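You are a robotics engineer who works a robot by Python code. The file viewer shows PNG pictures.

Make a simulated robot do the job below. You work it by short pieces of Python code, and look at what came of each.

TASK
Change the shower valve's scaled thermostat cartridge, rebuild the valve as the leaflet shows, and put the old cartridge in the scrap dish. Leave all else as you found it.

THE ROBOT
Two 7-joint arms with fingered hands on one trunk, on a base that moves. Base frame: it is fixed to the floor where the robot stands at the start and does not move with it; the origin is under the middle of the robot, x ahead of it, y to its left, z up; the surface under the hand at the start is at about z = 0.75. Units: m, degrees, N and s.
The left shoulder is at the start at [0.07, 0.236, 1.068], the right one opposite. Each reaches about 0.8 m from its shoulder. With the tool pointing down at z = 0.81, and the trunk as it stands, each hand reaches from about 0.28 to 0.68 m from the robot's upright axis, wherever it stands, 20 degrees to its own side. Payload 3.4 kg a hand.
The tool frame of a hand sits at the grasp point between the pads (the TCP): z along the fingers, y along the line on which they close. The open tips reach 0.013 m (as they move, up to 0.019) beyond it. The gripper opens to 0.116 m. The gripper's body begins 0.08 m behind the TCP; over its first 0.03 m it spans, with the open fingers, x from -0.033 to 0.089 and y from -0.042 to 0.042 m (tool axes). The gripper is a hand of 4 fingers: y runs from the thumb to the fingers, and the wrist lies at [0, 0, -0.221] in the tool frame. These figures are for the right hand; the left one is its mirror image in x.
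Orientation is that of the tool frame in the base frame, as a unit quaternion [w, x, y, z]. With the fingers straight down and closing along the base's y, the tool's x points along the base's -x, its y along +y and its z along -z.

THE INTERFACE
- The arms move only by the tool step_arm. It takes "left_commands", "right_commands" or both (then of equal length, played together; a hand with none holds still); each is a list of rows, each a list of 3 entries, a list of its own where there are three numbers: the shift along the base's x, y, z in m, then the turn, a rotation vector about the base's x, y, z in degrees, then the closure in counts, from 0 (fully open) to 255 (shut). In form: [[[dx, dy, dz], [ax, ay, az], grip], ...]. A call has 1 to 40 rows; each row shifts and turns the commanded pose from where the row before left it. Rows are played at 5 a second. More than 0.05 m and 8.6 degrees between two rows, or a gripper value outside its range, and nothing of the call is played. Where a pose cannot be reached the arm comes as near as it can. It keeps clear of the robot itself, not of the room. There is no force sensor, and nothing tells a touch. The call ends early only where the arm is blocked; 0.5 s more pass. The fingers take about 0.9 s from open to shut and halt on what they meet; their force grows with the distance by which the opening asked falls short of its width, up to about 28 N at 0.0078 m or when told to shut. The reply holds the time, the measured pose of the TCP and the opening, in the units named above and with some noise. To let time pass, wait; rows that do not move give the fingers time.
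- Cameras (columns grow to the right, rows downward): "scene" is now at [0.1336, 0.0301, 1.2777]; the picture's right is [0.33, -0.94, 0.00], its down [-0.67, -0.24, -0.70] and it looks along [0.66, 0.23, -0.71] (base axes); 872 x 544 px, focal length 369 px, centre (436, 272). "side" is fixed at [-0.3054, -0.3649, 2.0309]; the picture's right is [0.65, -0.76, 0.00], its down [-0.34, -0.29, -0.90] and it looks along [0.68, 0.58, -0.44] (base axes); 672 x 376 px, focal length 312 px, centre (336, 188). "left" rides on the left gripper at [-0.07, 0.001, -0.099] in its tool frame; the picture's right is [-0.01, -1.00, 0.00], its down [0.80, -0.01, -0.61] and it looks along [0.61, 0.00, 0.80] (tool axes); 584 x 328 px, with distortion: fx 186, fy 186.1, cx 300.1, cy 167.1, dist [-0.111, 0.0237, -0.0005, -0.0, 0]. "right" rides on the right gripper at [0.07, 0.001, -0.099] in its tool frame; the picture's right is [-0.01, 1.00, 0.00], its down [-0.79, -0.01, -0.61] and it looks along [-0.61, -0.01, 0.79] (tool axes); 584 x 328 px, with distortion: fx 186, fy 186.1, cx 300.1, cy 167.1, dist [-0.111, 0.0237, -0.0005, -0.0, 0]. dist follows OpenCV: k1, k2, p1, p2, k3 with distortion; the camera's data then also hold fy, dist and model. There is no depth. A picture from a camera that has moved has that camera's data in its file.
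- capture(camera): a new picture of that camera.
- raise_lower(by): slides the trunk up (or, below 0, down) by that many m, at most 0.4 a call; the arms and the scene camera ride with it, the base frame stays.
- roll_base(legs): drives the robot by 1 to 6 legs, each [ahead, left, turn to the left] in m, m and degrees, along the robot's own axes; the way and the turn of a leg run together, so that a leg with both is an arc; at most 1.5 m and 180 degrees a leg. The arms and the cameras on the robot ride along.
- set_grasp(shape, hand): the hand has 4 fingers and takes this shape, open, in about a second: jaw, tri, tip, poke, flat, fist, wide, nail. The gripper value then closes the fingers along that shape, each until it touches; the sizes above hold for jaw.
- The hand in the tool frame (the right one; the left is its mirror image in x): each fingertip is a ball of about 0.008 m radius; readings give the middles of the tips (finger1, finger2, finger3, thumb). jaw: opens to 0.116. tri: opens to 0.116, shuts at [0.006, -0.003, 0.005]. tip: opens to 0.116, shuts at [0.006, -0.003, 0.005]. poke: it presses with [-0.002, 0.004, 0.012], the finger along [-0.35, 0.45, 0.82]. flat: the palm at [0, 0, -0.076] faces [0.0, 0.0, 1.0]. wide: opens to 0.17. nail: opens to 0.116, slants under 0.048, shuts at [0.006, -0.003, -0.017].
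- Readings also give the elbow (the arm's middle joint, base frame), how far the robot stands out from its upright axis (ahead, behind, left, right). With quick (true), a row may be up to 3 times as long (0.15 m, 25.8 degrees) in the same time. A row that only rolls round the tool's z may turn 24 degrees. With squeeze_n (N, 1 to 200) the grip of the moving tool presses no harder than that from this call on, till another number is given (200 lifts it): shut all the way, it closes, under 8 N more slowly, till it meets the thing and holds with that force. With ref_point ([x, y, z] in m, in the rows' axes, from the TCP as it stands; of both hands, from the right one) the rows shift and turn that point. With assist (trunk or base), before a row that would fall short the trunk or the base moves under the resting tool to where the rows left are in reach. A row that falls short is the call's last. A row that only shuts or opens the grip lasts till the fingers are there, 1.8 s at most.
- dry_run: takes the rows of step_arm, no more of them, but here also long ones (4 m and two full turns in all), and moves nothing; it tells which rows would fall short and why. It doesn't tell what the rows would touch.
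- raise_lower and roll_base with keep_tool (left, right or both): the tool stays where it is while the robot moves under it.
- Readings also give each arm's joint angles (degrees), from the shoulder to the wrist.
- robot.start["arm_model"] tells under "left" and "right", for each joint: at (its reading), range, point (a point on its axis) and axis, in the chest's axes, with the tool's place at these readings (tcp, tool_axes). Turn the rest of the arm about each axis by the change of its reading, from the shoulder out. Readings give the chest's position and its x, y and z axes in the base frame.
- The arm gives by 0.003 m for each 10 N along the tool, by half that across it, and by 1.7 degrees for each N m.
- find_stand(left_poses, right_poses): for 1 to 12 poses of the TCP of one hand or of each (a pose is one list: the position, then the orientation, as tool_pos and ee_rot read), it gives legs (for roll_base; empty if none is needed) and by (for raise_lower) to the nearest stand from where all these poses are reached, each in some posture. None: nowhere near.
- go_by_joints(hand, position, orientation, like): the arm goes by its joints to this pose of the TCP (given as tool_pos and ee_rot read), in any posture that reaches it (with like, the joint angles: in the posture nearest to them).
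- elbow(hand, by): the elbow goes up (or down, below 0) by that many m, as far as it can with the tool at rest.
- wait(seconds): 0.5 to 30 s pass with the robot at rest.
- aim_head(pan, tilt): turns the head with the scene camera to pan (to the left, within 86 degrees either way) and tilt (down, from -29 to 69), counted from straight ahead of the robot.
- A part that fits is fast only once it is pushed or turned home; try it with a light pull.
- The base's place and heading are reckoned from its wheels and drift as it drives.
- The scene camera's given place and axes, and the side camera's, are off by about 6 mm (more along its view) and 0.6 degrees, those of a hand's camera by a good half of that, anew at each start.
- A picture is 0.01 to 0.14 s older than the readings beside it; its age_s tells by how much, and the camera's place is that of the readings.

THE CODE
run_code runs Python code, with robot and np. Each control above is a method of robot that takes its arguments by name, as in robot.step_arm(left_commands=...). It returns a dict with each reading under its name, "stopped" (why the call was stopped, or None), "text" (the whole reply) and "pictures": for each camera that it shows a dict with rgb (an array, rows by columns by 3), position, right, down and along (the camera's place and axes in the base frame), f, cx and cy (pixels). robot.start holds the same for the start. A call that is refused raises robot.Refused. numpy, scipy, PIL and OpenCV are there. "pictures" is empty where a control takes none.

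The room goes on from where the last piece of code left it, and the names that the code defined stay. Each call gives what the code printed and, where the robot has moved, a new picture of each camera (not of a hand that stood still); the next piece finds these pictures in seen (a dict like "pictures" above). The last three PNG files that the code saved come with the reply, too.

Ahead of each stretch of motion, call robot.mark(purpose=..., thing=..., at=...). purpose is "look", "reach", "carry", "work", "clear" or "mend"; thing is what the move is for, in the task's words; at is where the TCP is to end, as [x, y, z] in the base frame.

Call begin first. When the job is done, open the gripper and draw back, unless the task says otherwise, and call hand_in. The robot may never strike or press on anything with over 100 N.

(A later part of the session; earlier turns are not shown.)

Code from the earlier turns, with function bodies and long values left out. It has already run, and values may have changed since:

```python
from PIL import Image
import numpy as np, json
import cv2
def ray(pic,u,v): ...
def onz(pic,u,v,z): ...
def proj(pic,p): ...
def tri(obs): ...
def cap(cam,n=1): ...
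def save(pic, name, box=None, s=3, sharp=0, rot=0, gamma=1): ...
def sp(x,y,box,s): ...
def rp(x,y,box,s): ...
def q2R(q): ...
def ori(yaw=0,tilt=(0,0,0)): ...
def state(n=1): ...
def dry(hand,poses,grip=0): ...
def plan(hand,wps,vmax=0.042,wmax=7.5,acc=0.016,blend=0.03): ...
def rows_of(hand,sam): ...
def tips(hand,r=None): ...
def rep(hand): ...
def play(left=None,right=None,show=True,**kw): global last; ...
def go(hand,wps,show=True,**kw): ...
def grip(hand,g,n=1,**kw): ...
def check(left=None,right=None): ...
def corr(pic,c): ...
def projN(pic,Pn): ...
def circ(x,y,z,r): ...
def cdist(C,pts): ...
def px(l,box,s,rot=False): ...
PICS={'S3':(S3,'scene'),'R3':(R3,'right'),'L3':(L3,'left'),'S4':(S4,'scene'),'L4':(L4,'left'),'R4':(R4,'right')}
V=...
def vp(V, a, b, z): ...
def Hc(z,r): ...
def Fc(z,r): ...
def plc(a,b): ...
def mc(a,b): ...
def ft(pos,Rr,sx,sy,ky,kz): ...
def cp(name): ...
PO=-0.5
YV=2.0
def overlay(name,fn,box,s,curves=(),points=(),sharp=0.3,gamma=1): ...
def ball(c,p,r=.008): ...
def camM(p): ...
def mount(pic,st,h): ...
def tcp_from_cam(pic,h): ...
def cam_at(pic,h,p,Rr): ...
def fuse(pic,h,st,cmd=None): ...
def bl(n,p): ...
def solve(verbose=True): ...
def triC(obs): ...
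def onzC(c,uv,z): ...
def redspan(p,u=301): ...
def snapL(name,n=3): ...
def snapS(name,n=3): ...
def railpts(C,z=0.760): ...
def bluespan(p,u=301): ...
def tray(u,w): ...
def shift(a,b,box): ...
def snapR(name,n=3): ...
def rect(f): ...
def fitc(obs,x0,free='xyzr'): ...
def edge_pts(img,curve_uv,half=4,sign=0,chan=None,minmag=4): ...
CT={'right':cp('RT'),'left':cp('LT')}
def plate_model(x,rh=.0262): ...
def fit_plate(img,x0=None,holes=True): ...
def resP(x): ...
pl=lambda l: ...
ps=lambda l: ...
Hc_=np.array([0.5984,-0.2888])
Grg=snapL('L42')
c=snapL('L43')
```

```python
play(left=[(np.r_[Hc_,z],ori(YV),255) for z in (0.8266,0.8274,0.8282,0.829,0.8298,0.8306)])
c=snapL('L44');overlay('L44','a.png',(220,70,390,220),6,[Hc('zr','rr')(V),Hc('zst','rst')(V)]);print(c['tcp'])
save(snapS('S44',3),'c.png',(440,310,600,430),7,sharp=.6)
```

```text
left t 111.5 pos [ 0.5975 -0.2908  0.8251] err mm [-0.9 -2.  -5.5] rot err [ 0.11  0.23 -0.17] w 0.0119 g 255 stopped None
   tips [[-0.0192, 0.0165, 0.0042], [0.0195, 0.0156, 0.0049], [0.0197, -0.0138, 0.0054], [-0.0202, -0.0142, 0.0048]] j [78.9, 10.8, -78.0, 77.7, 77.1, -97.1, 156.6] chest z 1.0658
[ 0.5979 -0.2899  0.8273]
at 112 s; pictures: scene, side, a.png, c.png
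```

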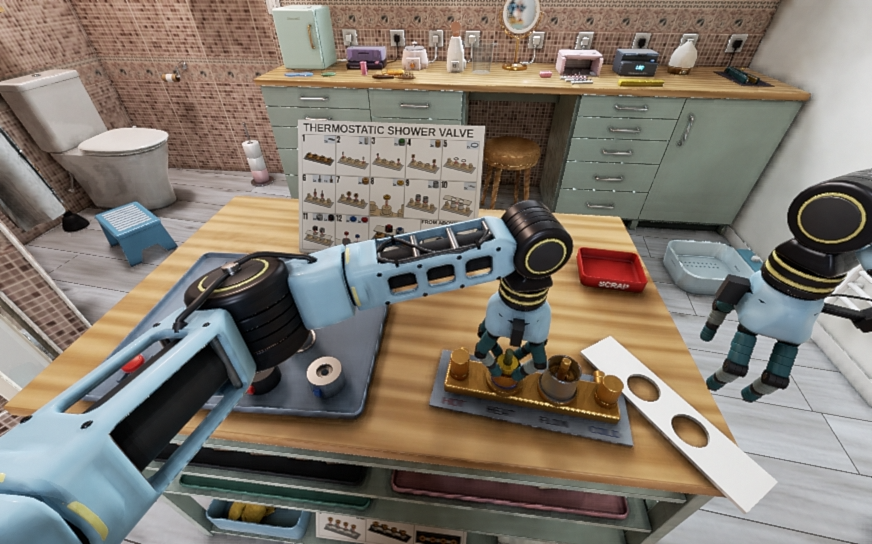

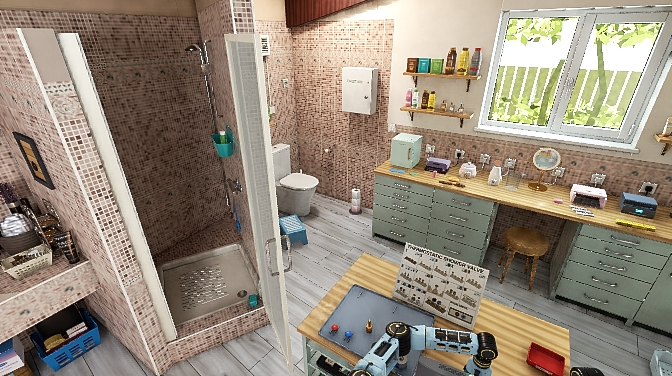

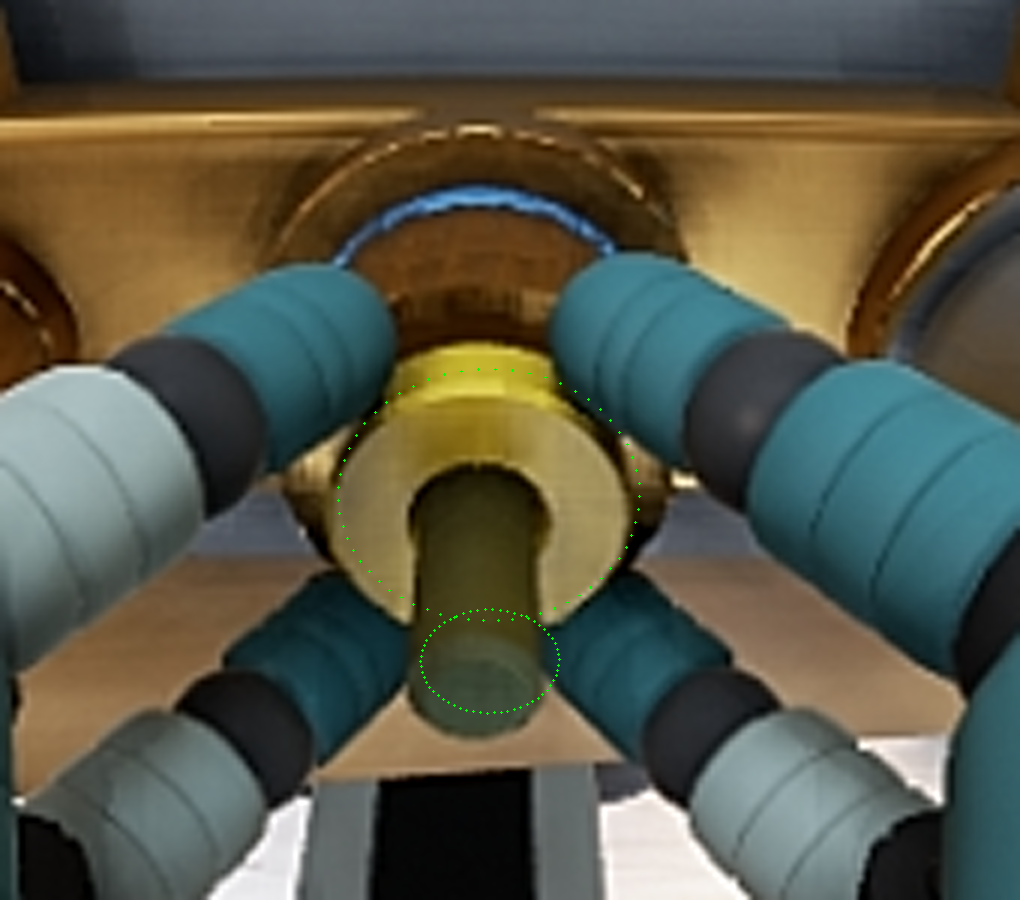

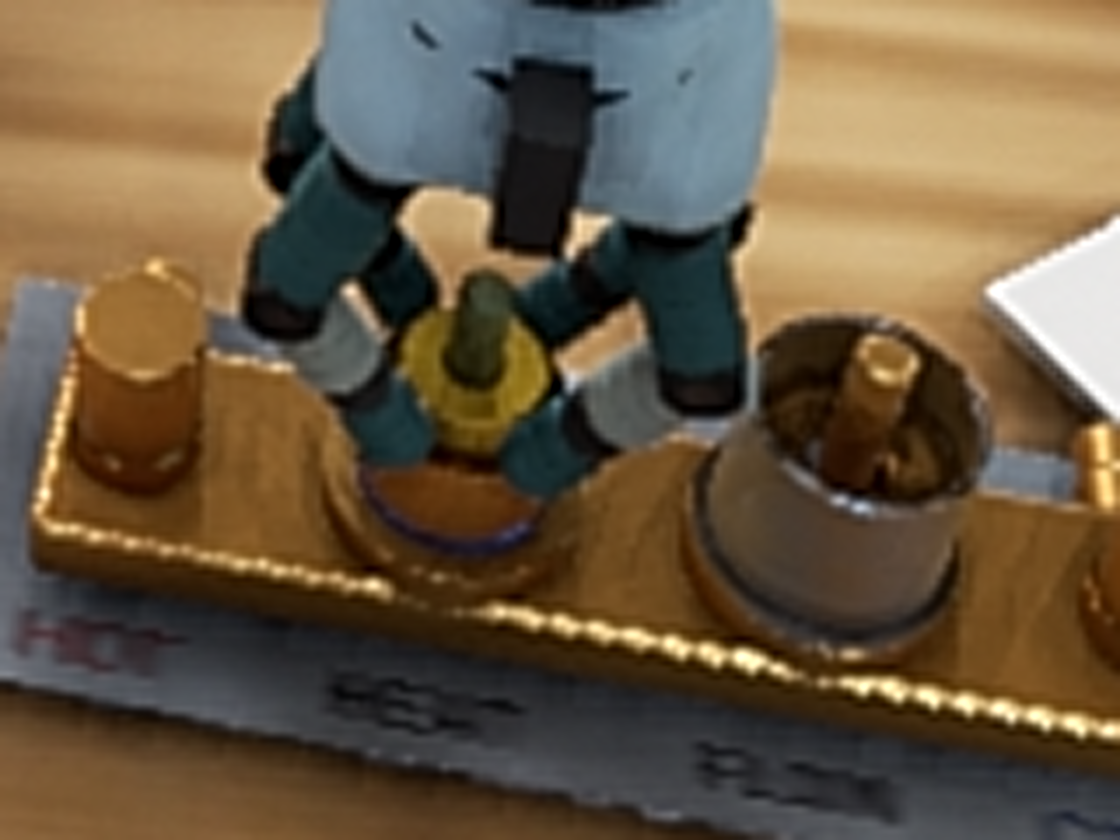

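```python
# register several scene pictures (taken from slightly different heights) on the leaflet to sharpen it
names=['S3','S7','S19','S26','S27','S28','S35']
box=(292,115,495,275);s_=8
def up(p): return cv2.resize(np.asarray(p['rgb'],np.float32)[box[1]-8:box[3]+8,box[0]-8:box[2]+8],None,fx=s_,fy=s_,interpolation=cv2.INTER_LANCZOS4)
ref=up(PICS['S3'][0]);mask=np.zeros(ref.shape[:2],np.uint8);mask[20*s_:115*s_,22*s_:195*s_]=1
acc=[ref]
for n in names[1:]:
    im=up(PICS[n][0]);W=np.eye(2,3,dtype=np.float32)
    a,b=ref.mean(2),im.mean(2)
    (dx,dy),_=cv2.phaseCorrelate(a[20*s_:115*s_,22*s_:195*s_].copy(),b[20*s_:115*s_,22*s_:195*s_].copy());W[:,2]=dx,dy
    try:
        cc,W=cv2.findTransformECC(a,b,W,cv2.MOTION_AFFINE,(3,60,1e-6),mask,5);print(n,cc,W[:,2]/s_)
        acc.append(cv2.warpAffine(im,W,(im.shape[1],im.shape[0]),flags=cv2.INTER_CUBIC|cv2.WARP_INVERSE_MAP))
    except Exception as e: print(n,'fail')
m=np.median(acc,0)*0.5+np.mean(acc,0)*0.5
est=m.copy()
for i in range(12):
    bl=cv2.GaussianBlur(est,(0,0),s_*0.55)+1e-3;est*=cv2.GaussianBlur(m/bl,(0,0),s_*0.55)
Image.fromarray(np.clip(est[62*s_:118*s_,15*s_:200*s_]*1.15,0,255).astype('uint8')).save('a.png')
Image.fromarray(np.clip(est[62*s_:118*s_,50*s_:128*s_]*1.15,0,255).astype('uint8')).resize((1248,896),Image.BICUBIC).save('b.png')
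save(cp('R26'),'c.png',(0,190,170,328),8,sharp=.8,rot=2)
```

```text
S7 0.9773658930122078 [-0.0831 -0.3189]
S19 0.9753542555939002 [0.7175 3.7543]
S26 0.9745947732639078 [1.1279 5.7178]
S27 0.9887045399967123 [-0.0148  0.9401]
S28 0.9768000229370046 [-0.1676  0.7963]
S35 0.9751859560951266 [0.0634 2.0557]
at 112 s; pictures: a.png, b.png, c.png
```

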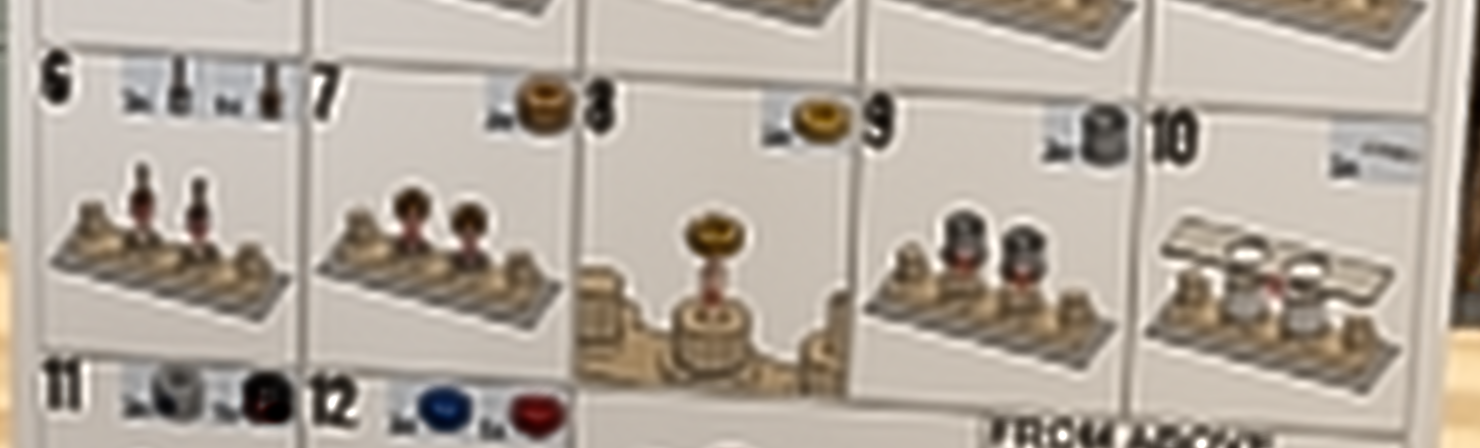

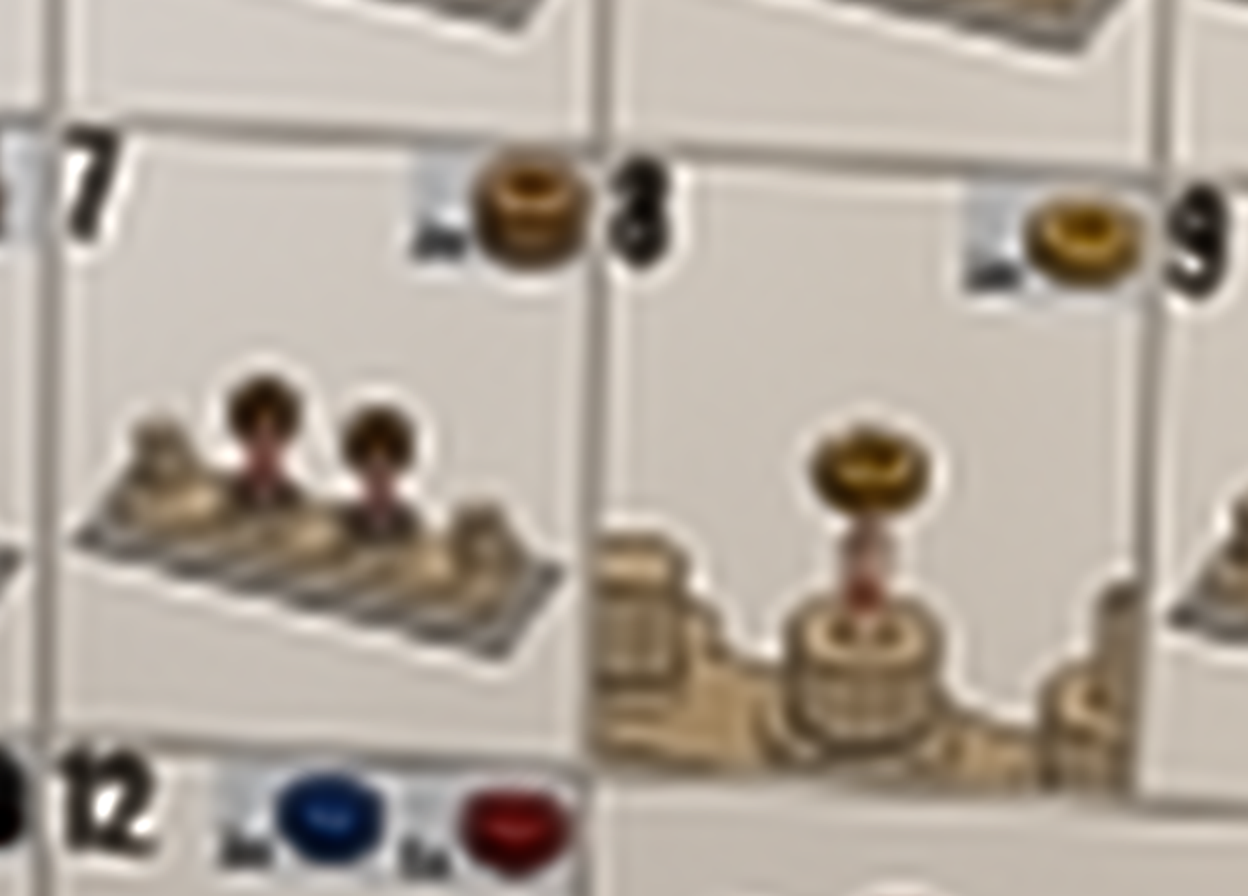

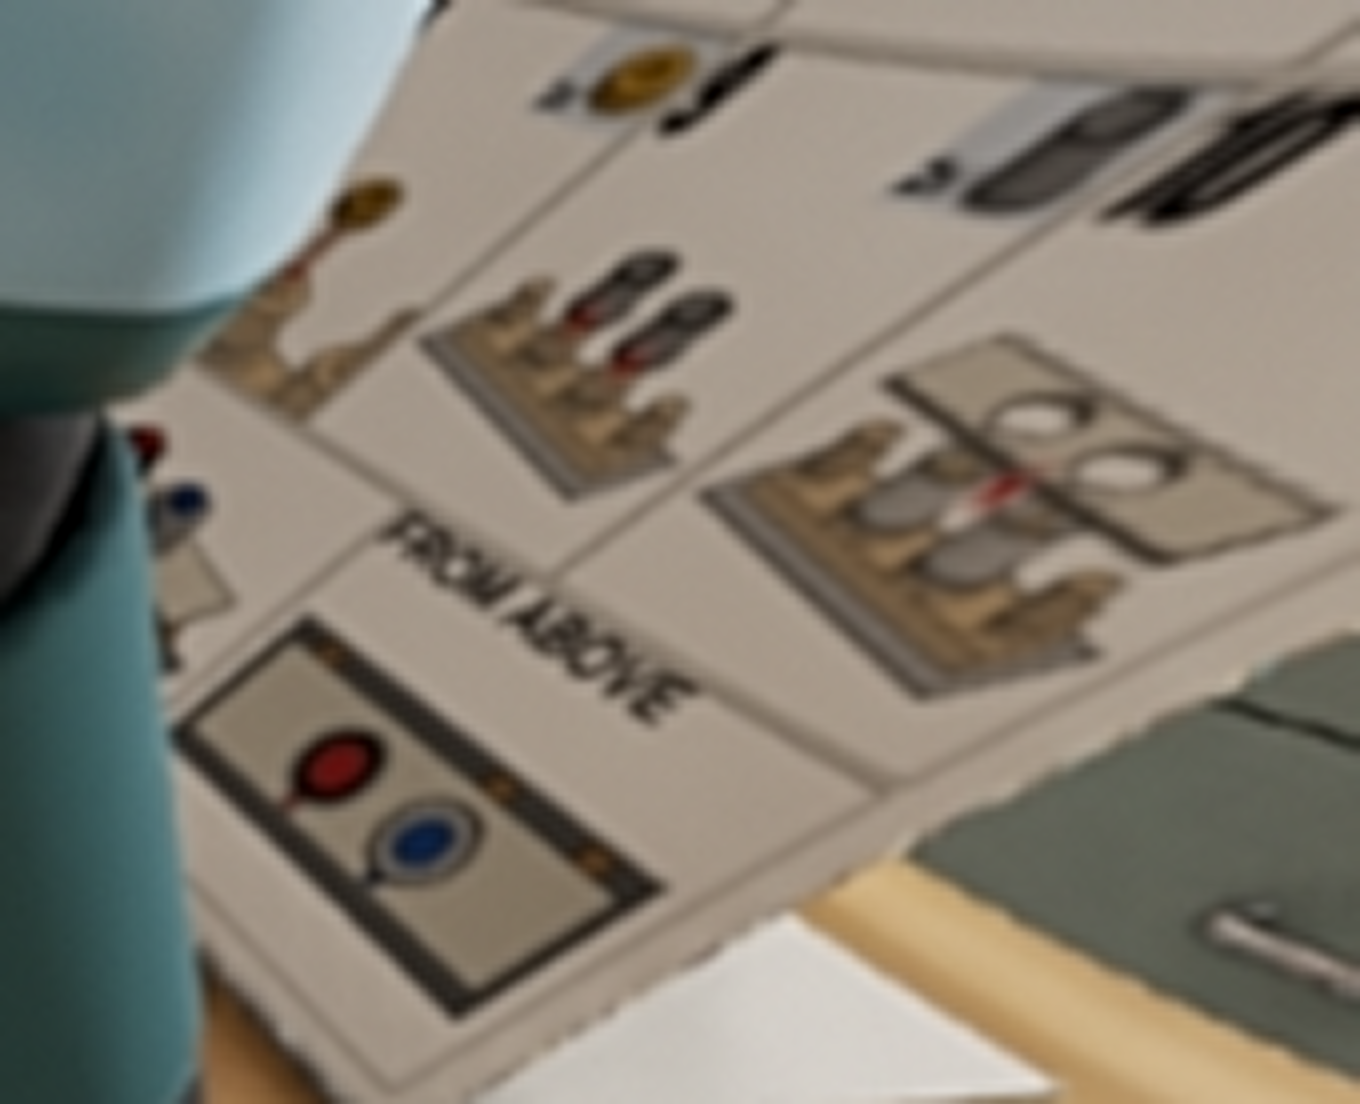

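```python
robot.mark(purpose="work",thing="yellow stop ring",at=[0.598,-0.290,0.872])
play(left=[(np.r_[Hc_,z],ori(YV),255) for z in (0.8316,0.8326,0.8336)])
c=snapL('L45');overlay('L45','a.png',(220,70,390,220),6,[Hc('zr','rr')(V),Hc('zst','rst')(V)]);print(c['tcp'])
save(snapS('S45',3),'c.png',(440,310,600,430),7,sharp=.6)
```

```text
left t 112.3 pos [ 0.5975 -0.2908  0.8253] err mm [-0.9 -2.  -8.3] rot err [ 0.11  0.35 -0.17] w 0.0117 g 255 stopped None
   tips [[-0.0192, 0.0165, 0.0042], [0.0195, 0.0156, 0.0049], [0.0197, -0.0138, 0.0054], [-0.0202, -0.0142, 0.0048]] j [78.9, 10.8, -77.9, 77.8, 77.2, -97.3, 156.8] chest z 1.065
[ 0.5979 -0.2899  0.8284]
at 112 s; pictures: scene, side, a.png, c.png
```

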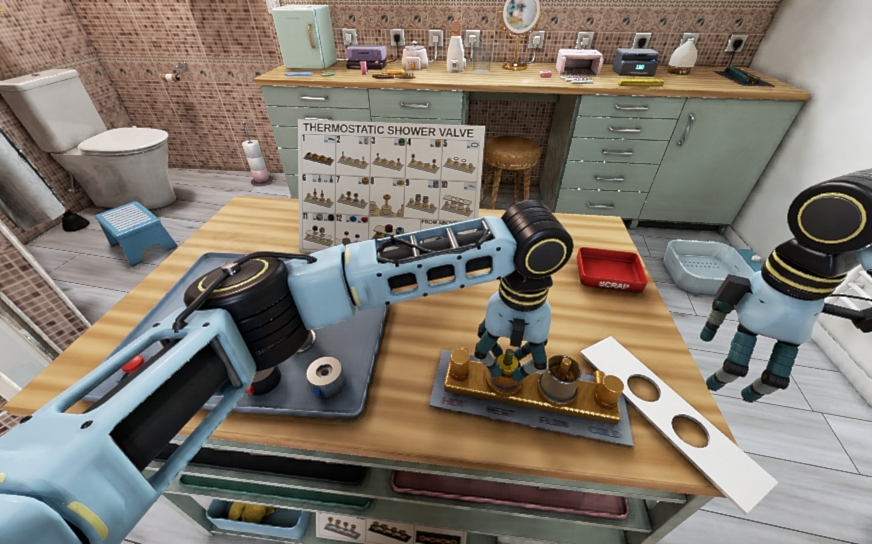

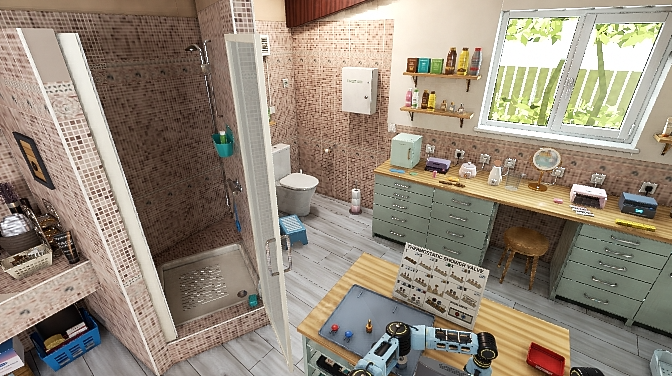

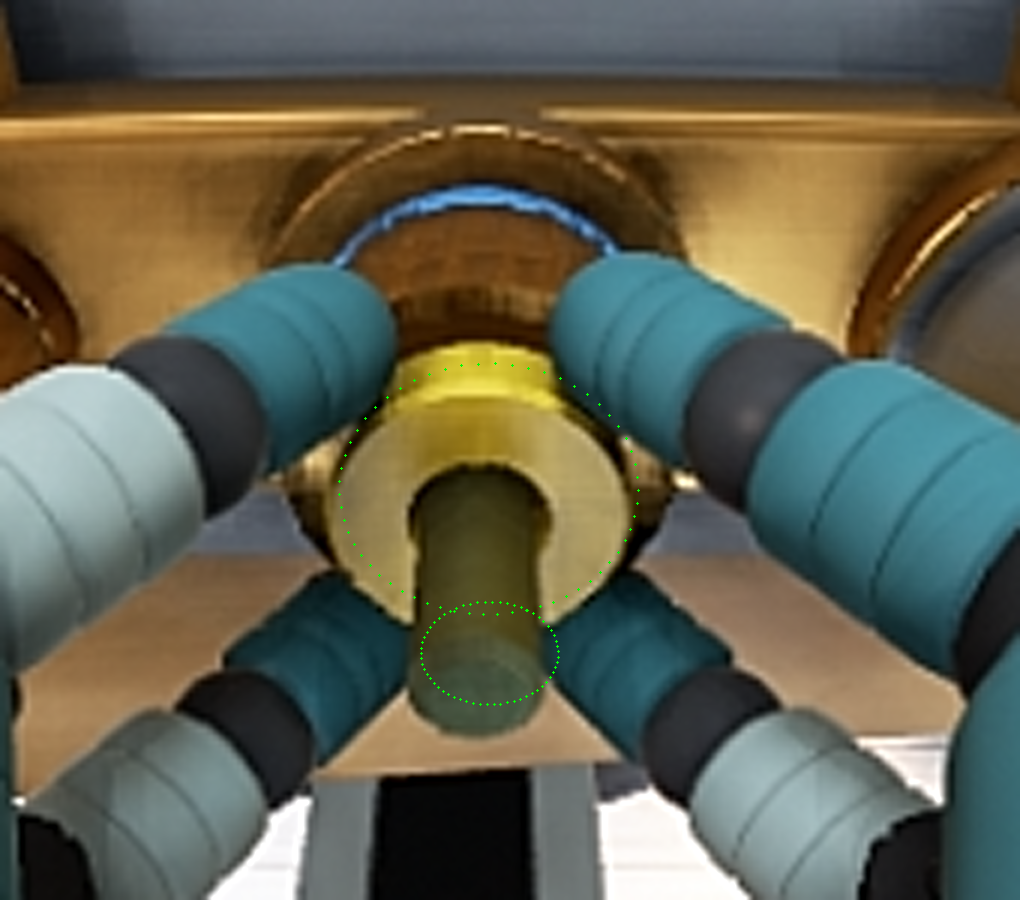

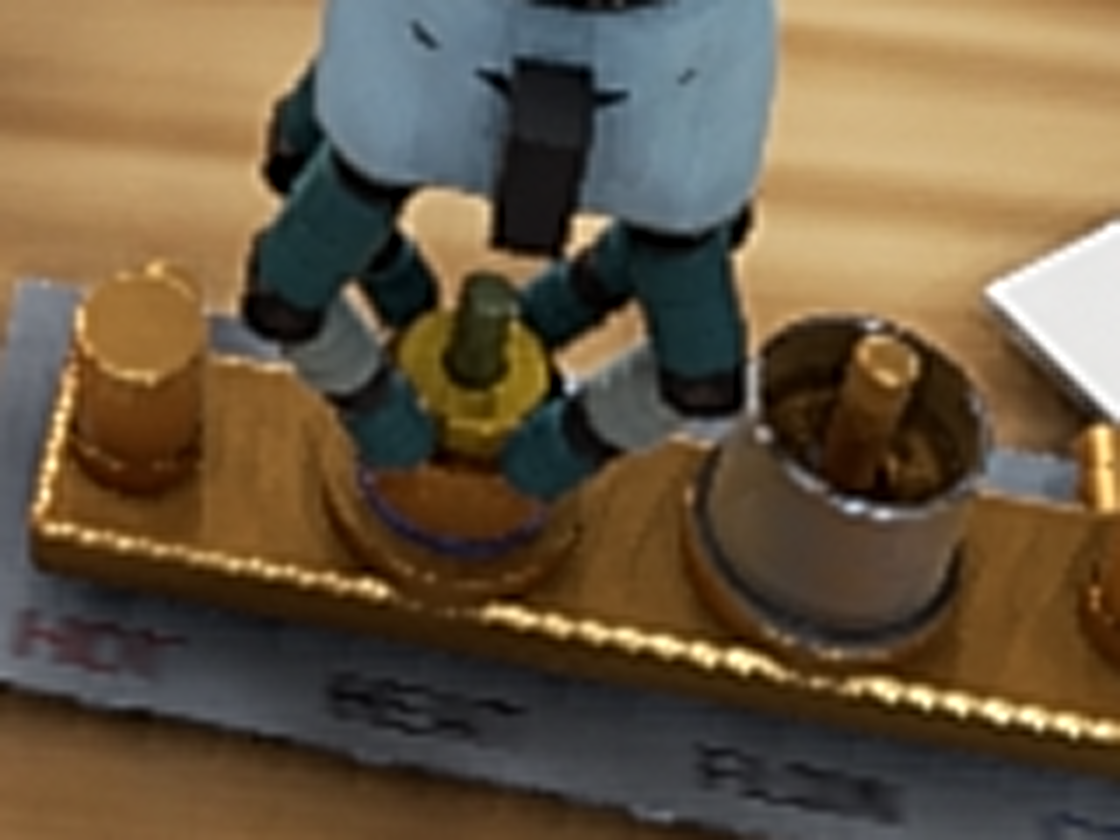

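```python
robot.mark(purpose="mend",thing="yellow stop ring",at=[0.598,-0.290,0.8285])
play(left=[(np.r_[Hc_,0.829],ori(YV),255),(np.r_[Hc_,0.8255],ori(YV),255)])
cT=CT['left']
save(PICS['L41'][0],'a.png',(315,155,365,205),20,sharp=.3);save(PICS['L5'][0],'b.png',(320,175,370,225),20,sharp=.3)
def onx(c,uv,x):
    o,d=ray(c,uv[0]-PO,uv[1]-PO);return o+d*(x-o[0])/d[0]
for x in (0.015,0.019): print(onx(cT,(337.8,165.0),x),onx(cT,(342.4,185.5),x))
save(PICS['S37'][0],'c.png',(470,320,520,365),20,sharp=.5,gamma=.7)
```

```text
left t 112.9 pos [ 0.5974 -0.2908  0.8252] err mm [-1.  -2.  -0.3] rot err [ 0.11  0.23 -0.17] w 0.0117 g 255 stopped None
   tips [[-0.0192, 0.0165, 0.0042], [0.0195, 0.0156, 0.0049], [0.0197, -0.0138, 0.0054], [-0.0202, -0.0142, 0.0048]] j [78.7, 10.5, -78.0, 77.3, 76.9, -97.1, 156.5] chest z 1.0657
[ 0.015  -0.027   0.0136] [ 0.015  -0.0265 -0.0079]
[ 0.019  -0.0284  0.0189] [ 0.019  -0.0278 -0.0037]
at 113 s; pictures: scene, side, a.png, b.png, c.png
```

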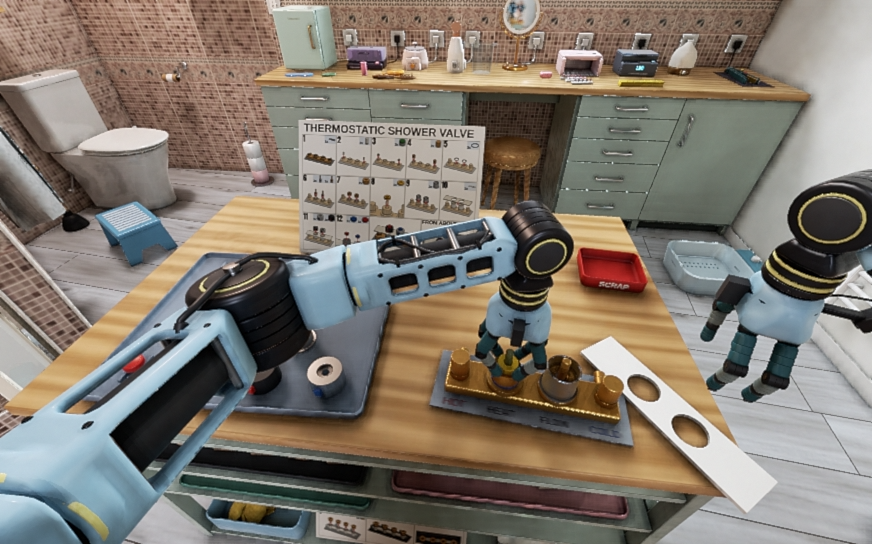

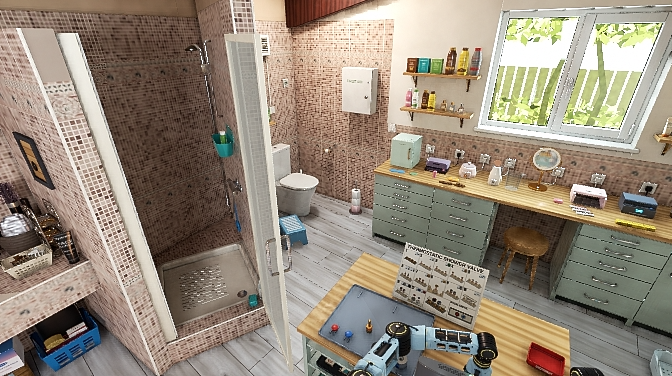

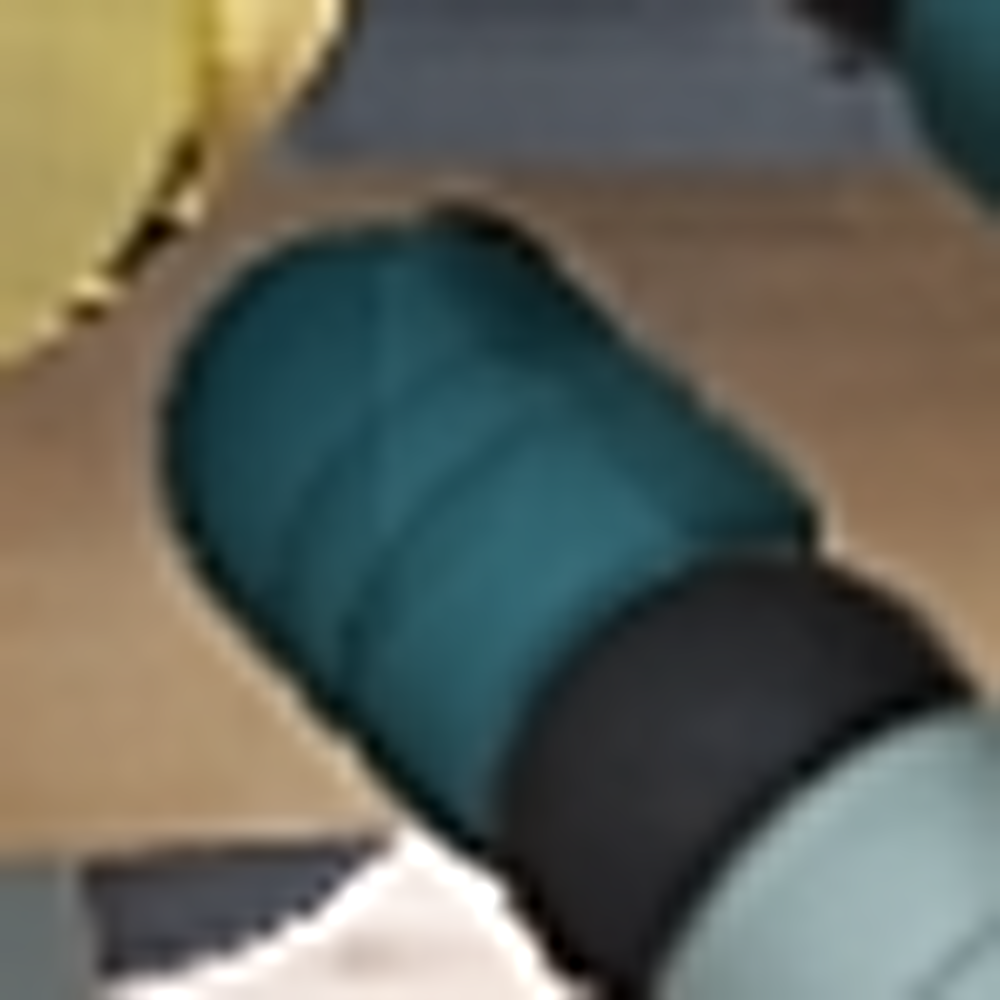

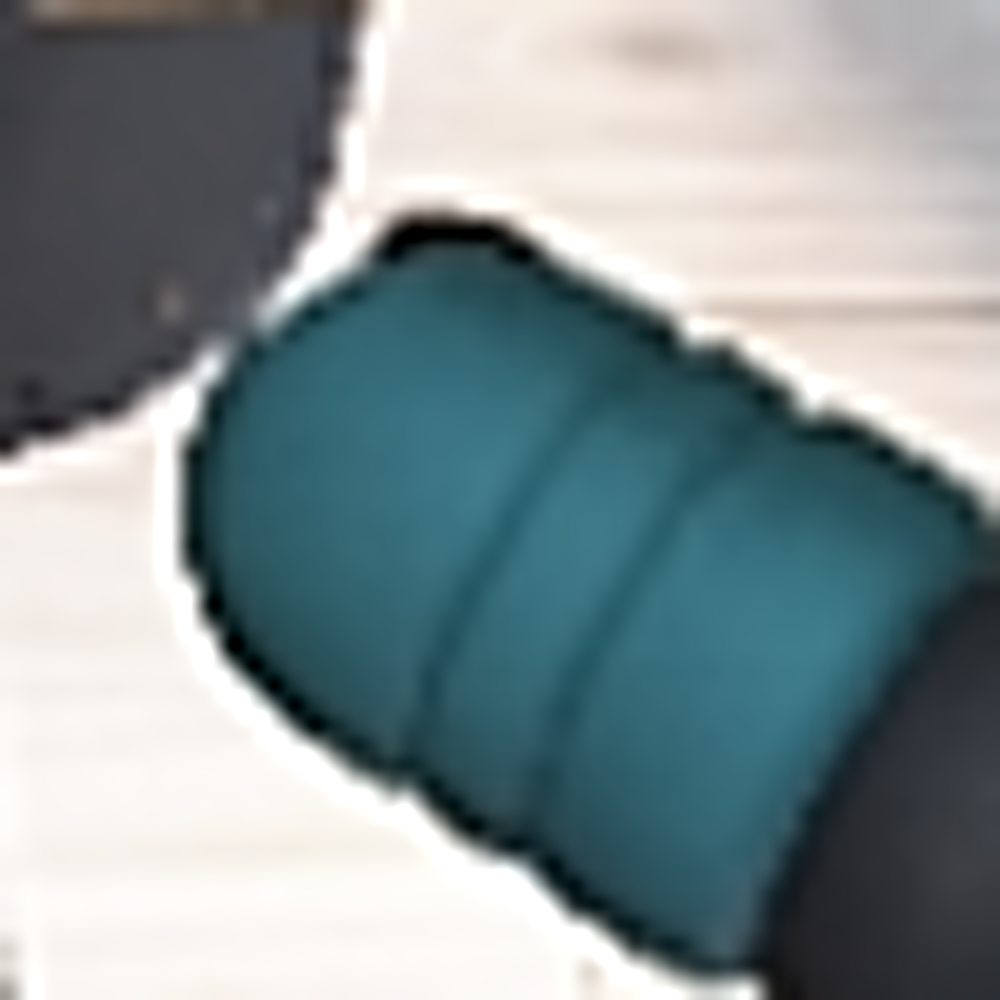

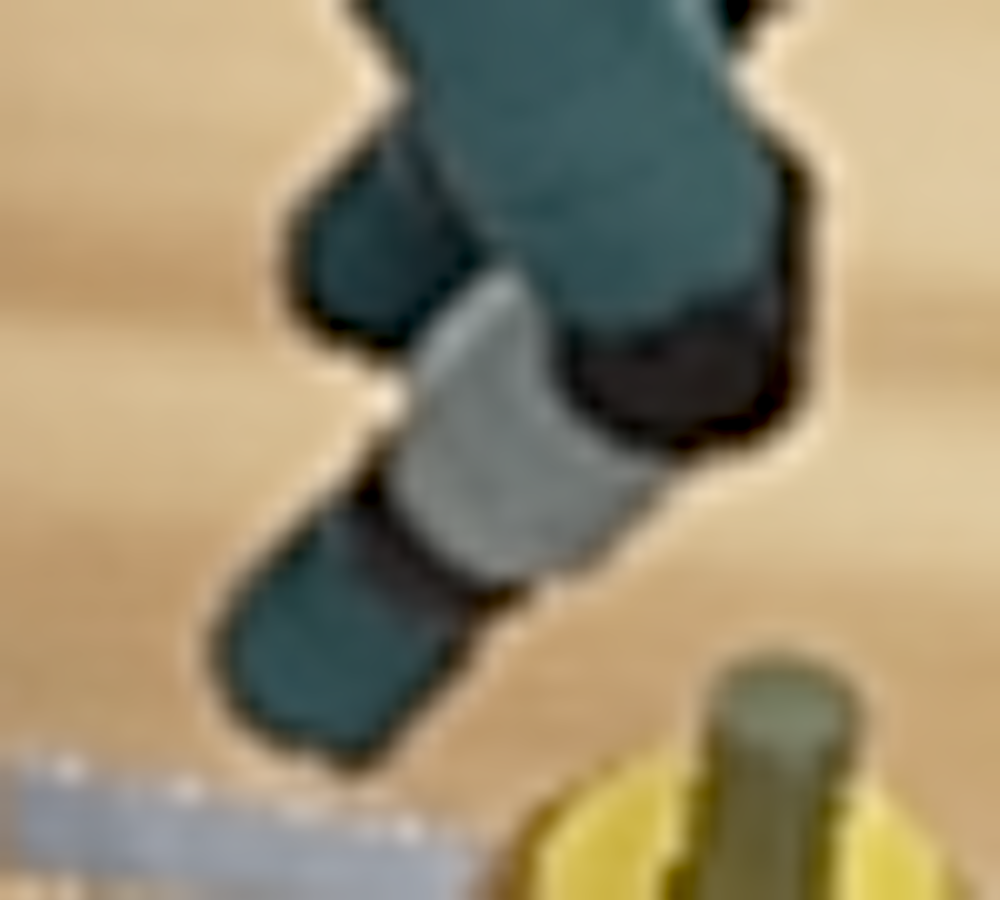

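```python
Hc_=np.array([0.5987,-0.2885])
play(left=[(np.r_[Hc_,0.8265],ori(YV),188),(np.r_[Hc_,0.8283],ori(YV),188),(np.r_[Hc_,0.8283],ori(YV),188)])
c=snapL('L46');print(c['tcp'])
grip('left',255,squeeze_n=12)
Grg=snapL('L47');overlay('L47','a.png',(220,70,390,220),6,[Hc('zr','rr')(V),Hc('zst','rst')(V)]);print(Grg['tcp'])
save(snapS('S47',3),'c.png',(440,310,600,430),7,sharp=.6)
```

```text
left t 114.0 pos [ 0.599  -0.2905  0.827 ] err mm [ 0.3 -2.  -1.3] rot err [ 0.23  0.12 -0.17] w 0.032 g 188 stopped None
   tips [[-0.0195, 0.0235, 0.0056], [0.0193, 0.0235, 0.0041], [0.0189, -0.0238, 0.0054], [-0.0186, -0.0239, 0.0035]] j [79.0, 10.5, -77.8, 77.1, 77.0, -97.4, 156.4] chest z 1.0654
[ 0.5991 -0.2898  0.8279]
left t 115.8 pos [ 0.5986 -0.2904  0.8275] err mm [-0.1 -1.9 -0.8] rot err [ 0.23  0.23 -0.17] w 0.0086 g 255 stopped None
   tips [[-0.019, 0.0089, 0.0043], [0.0182, 0.0085, 0.0023], [0.0186, -0.0098, 0.0044], [-0.0191, -0.0085, 0.0028]] j [79.0, 10.5, -77.7, 77.0, 77.0, -97.5, 156.4] chest z 1.0654
[ 0.5988 -0.2898  0.8282]
at 116 s; pictures: scene, left, side, a.png, c.png
```

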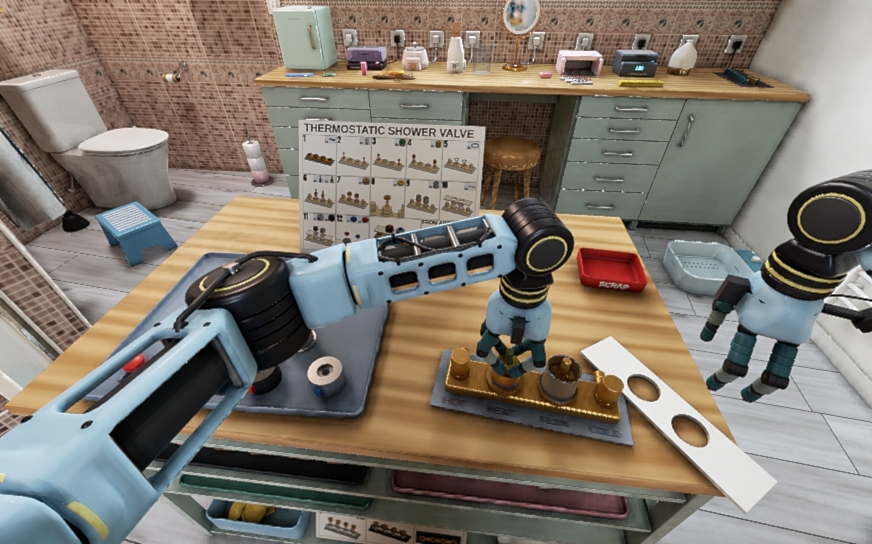

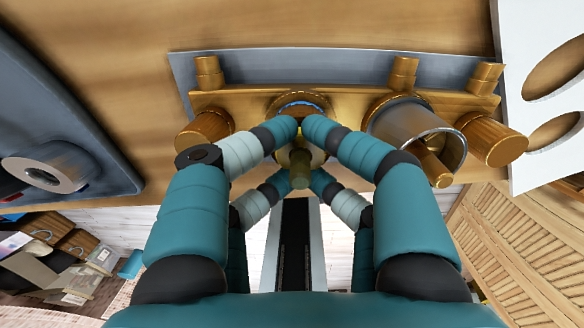

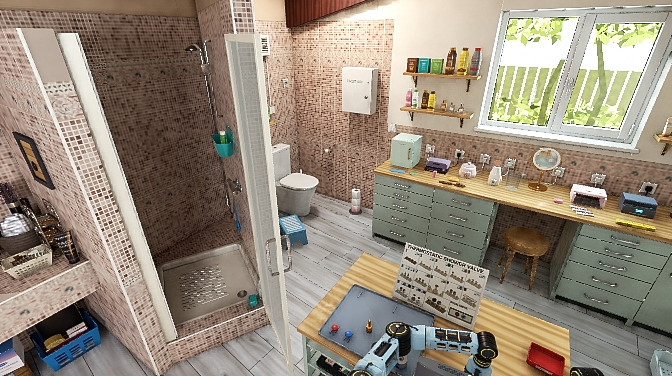

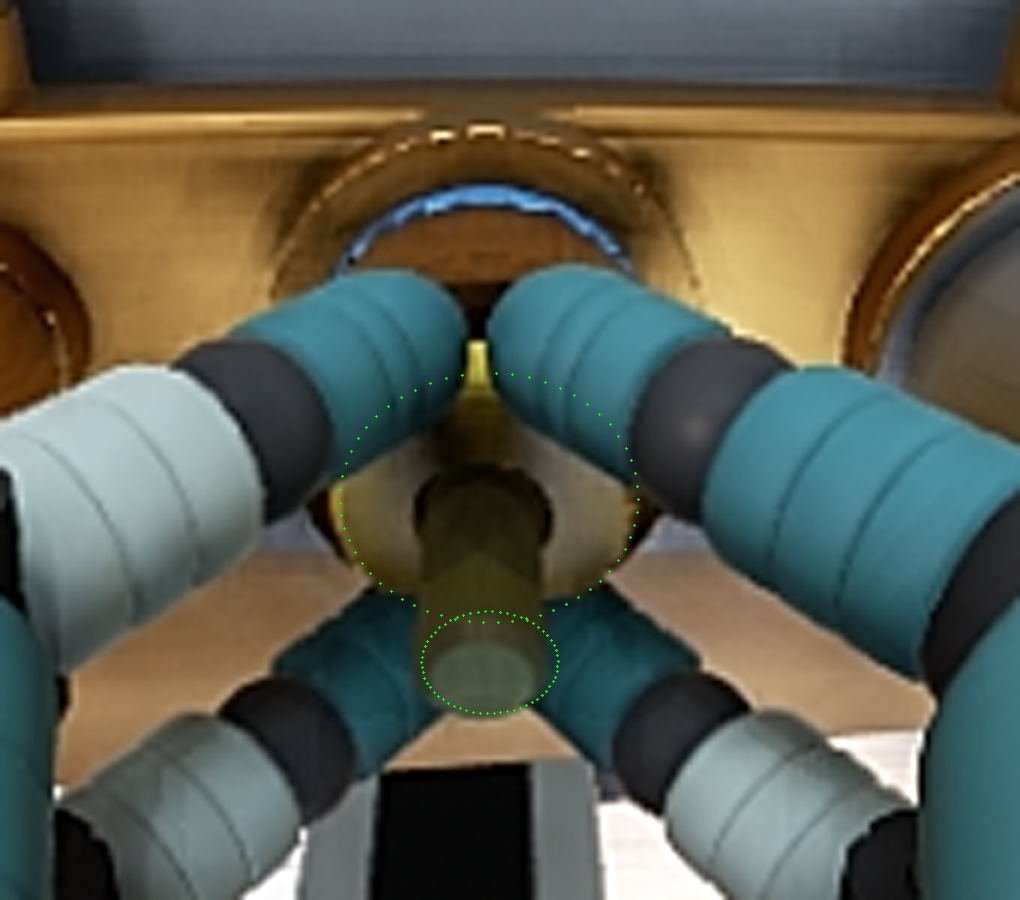

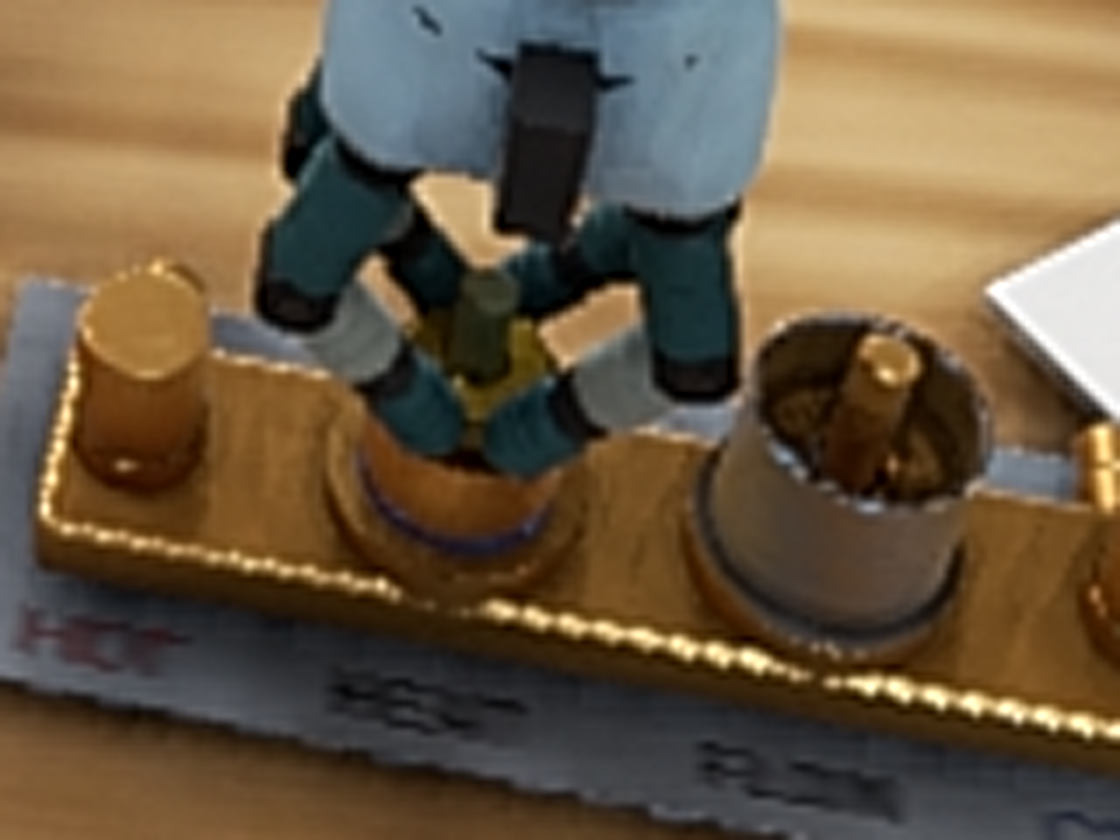

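```python
robot.mark(purpose="work",thing="yellow stop ring",at=[0.598,-0.290,0.872])
go('left',[dict(p=(*Hc_,0.838),v=0.002)])
c=snapL('L48');overlay('L48','a.png',(220,70,390,220),6,[Hc('zr','rr')(V),Hc('zst','rst')(V)]);print(c['tcp'])
save(snapS('S48',3),'c.png',(440,310,600,430),7,sharp=.6)
```

```text
left t 117.3 pos [ 0.5993 -0.2895  0.8375] err mm [ 0.6 -1.  -0.5] rot err [ 0.11  0.12 -0.17] w 0.0081 g 255 stopped None
   tips [[-0.0189, 0.0071, 0.0021], [0.0192, 0.007, 0.0015], [0.0195, -0.0069, 0.0028], [-0.0189, -0.006, 0.0013]] j [79.7, 10.6, -77.0, 77.5, 77.5, -98.5, 156.6] chest z 1.0654
[ 0.5989 -0.2893  0.838 ]
at 117 s; pictures: scene, left, side, a.png, c.png
```

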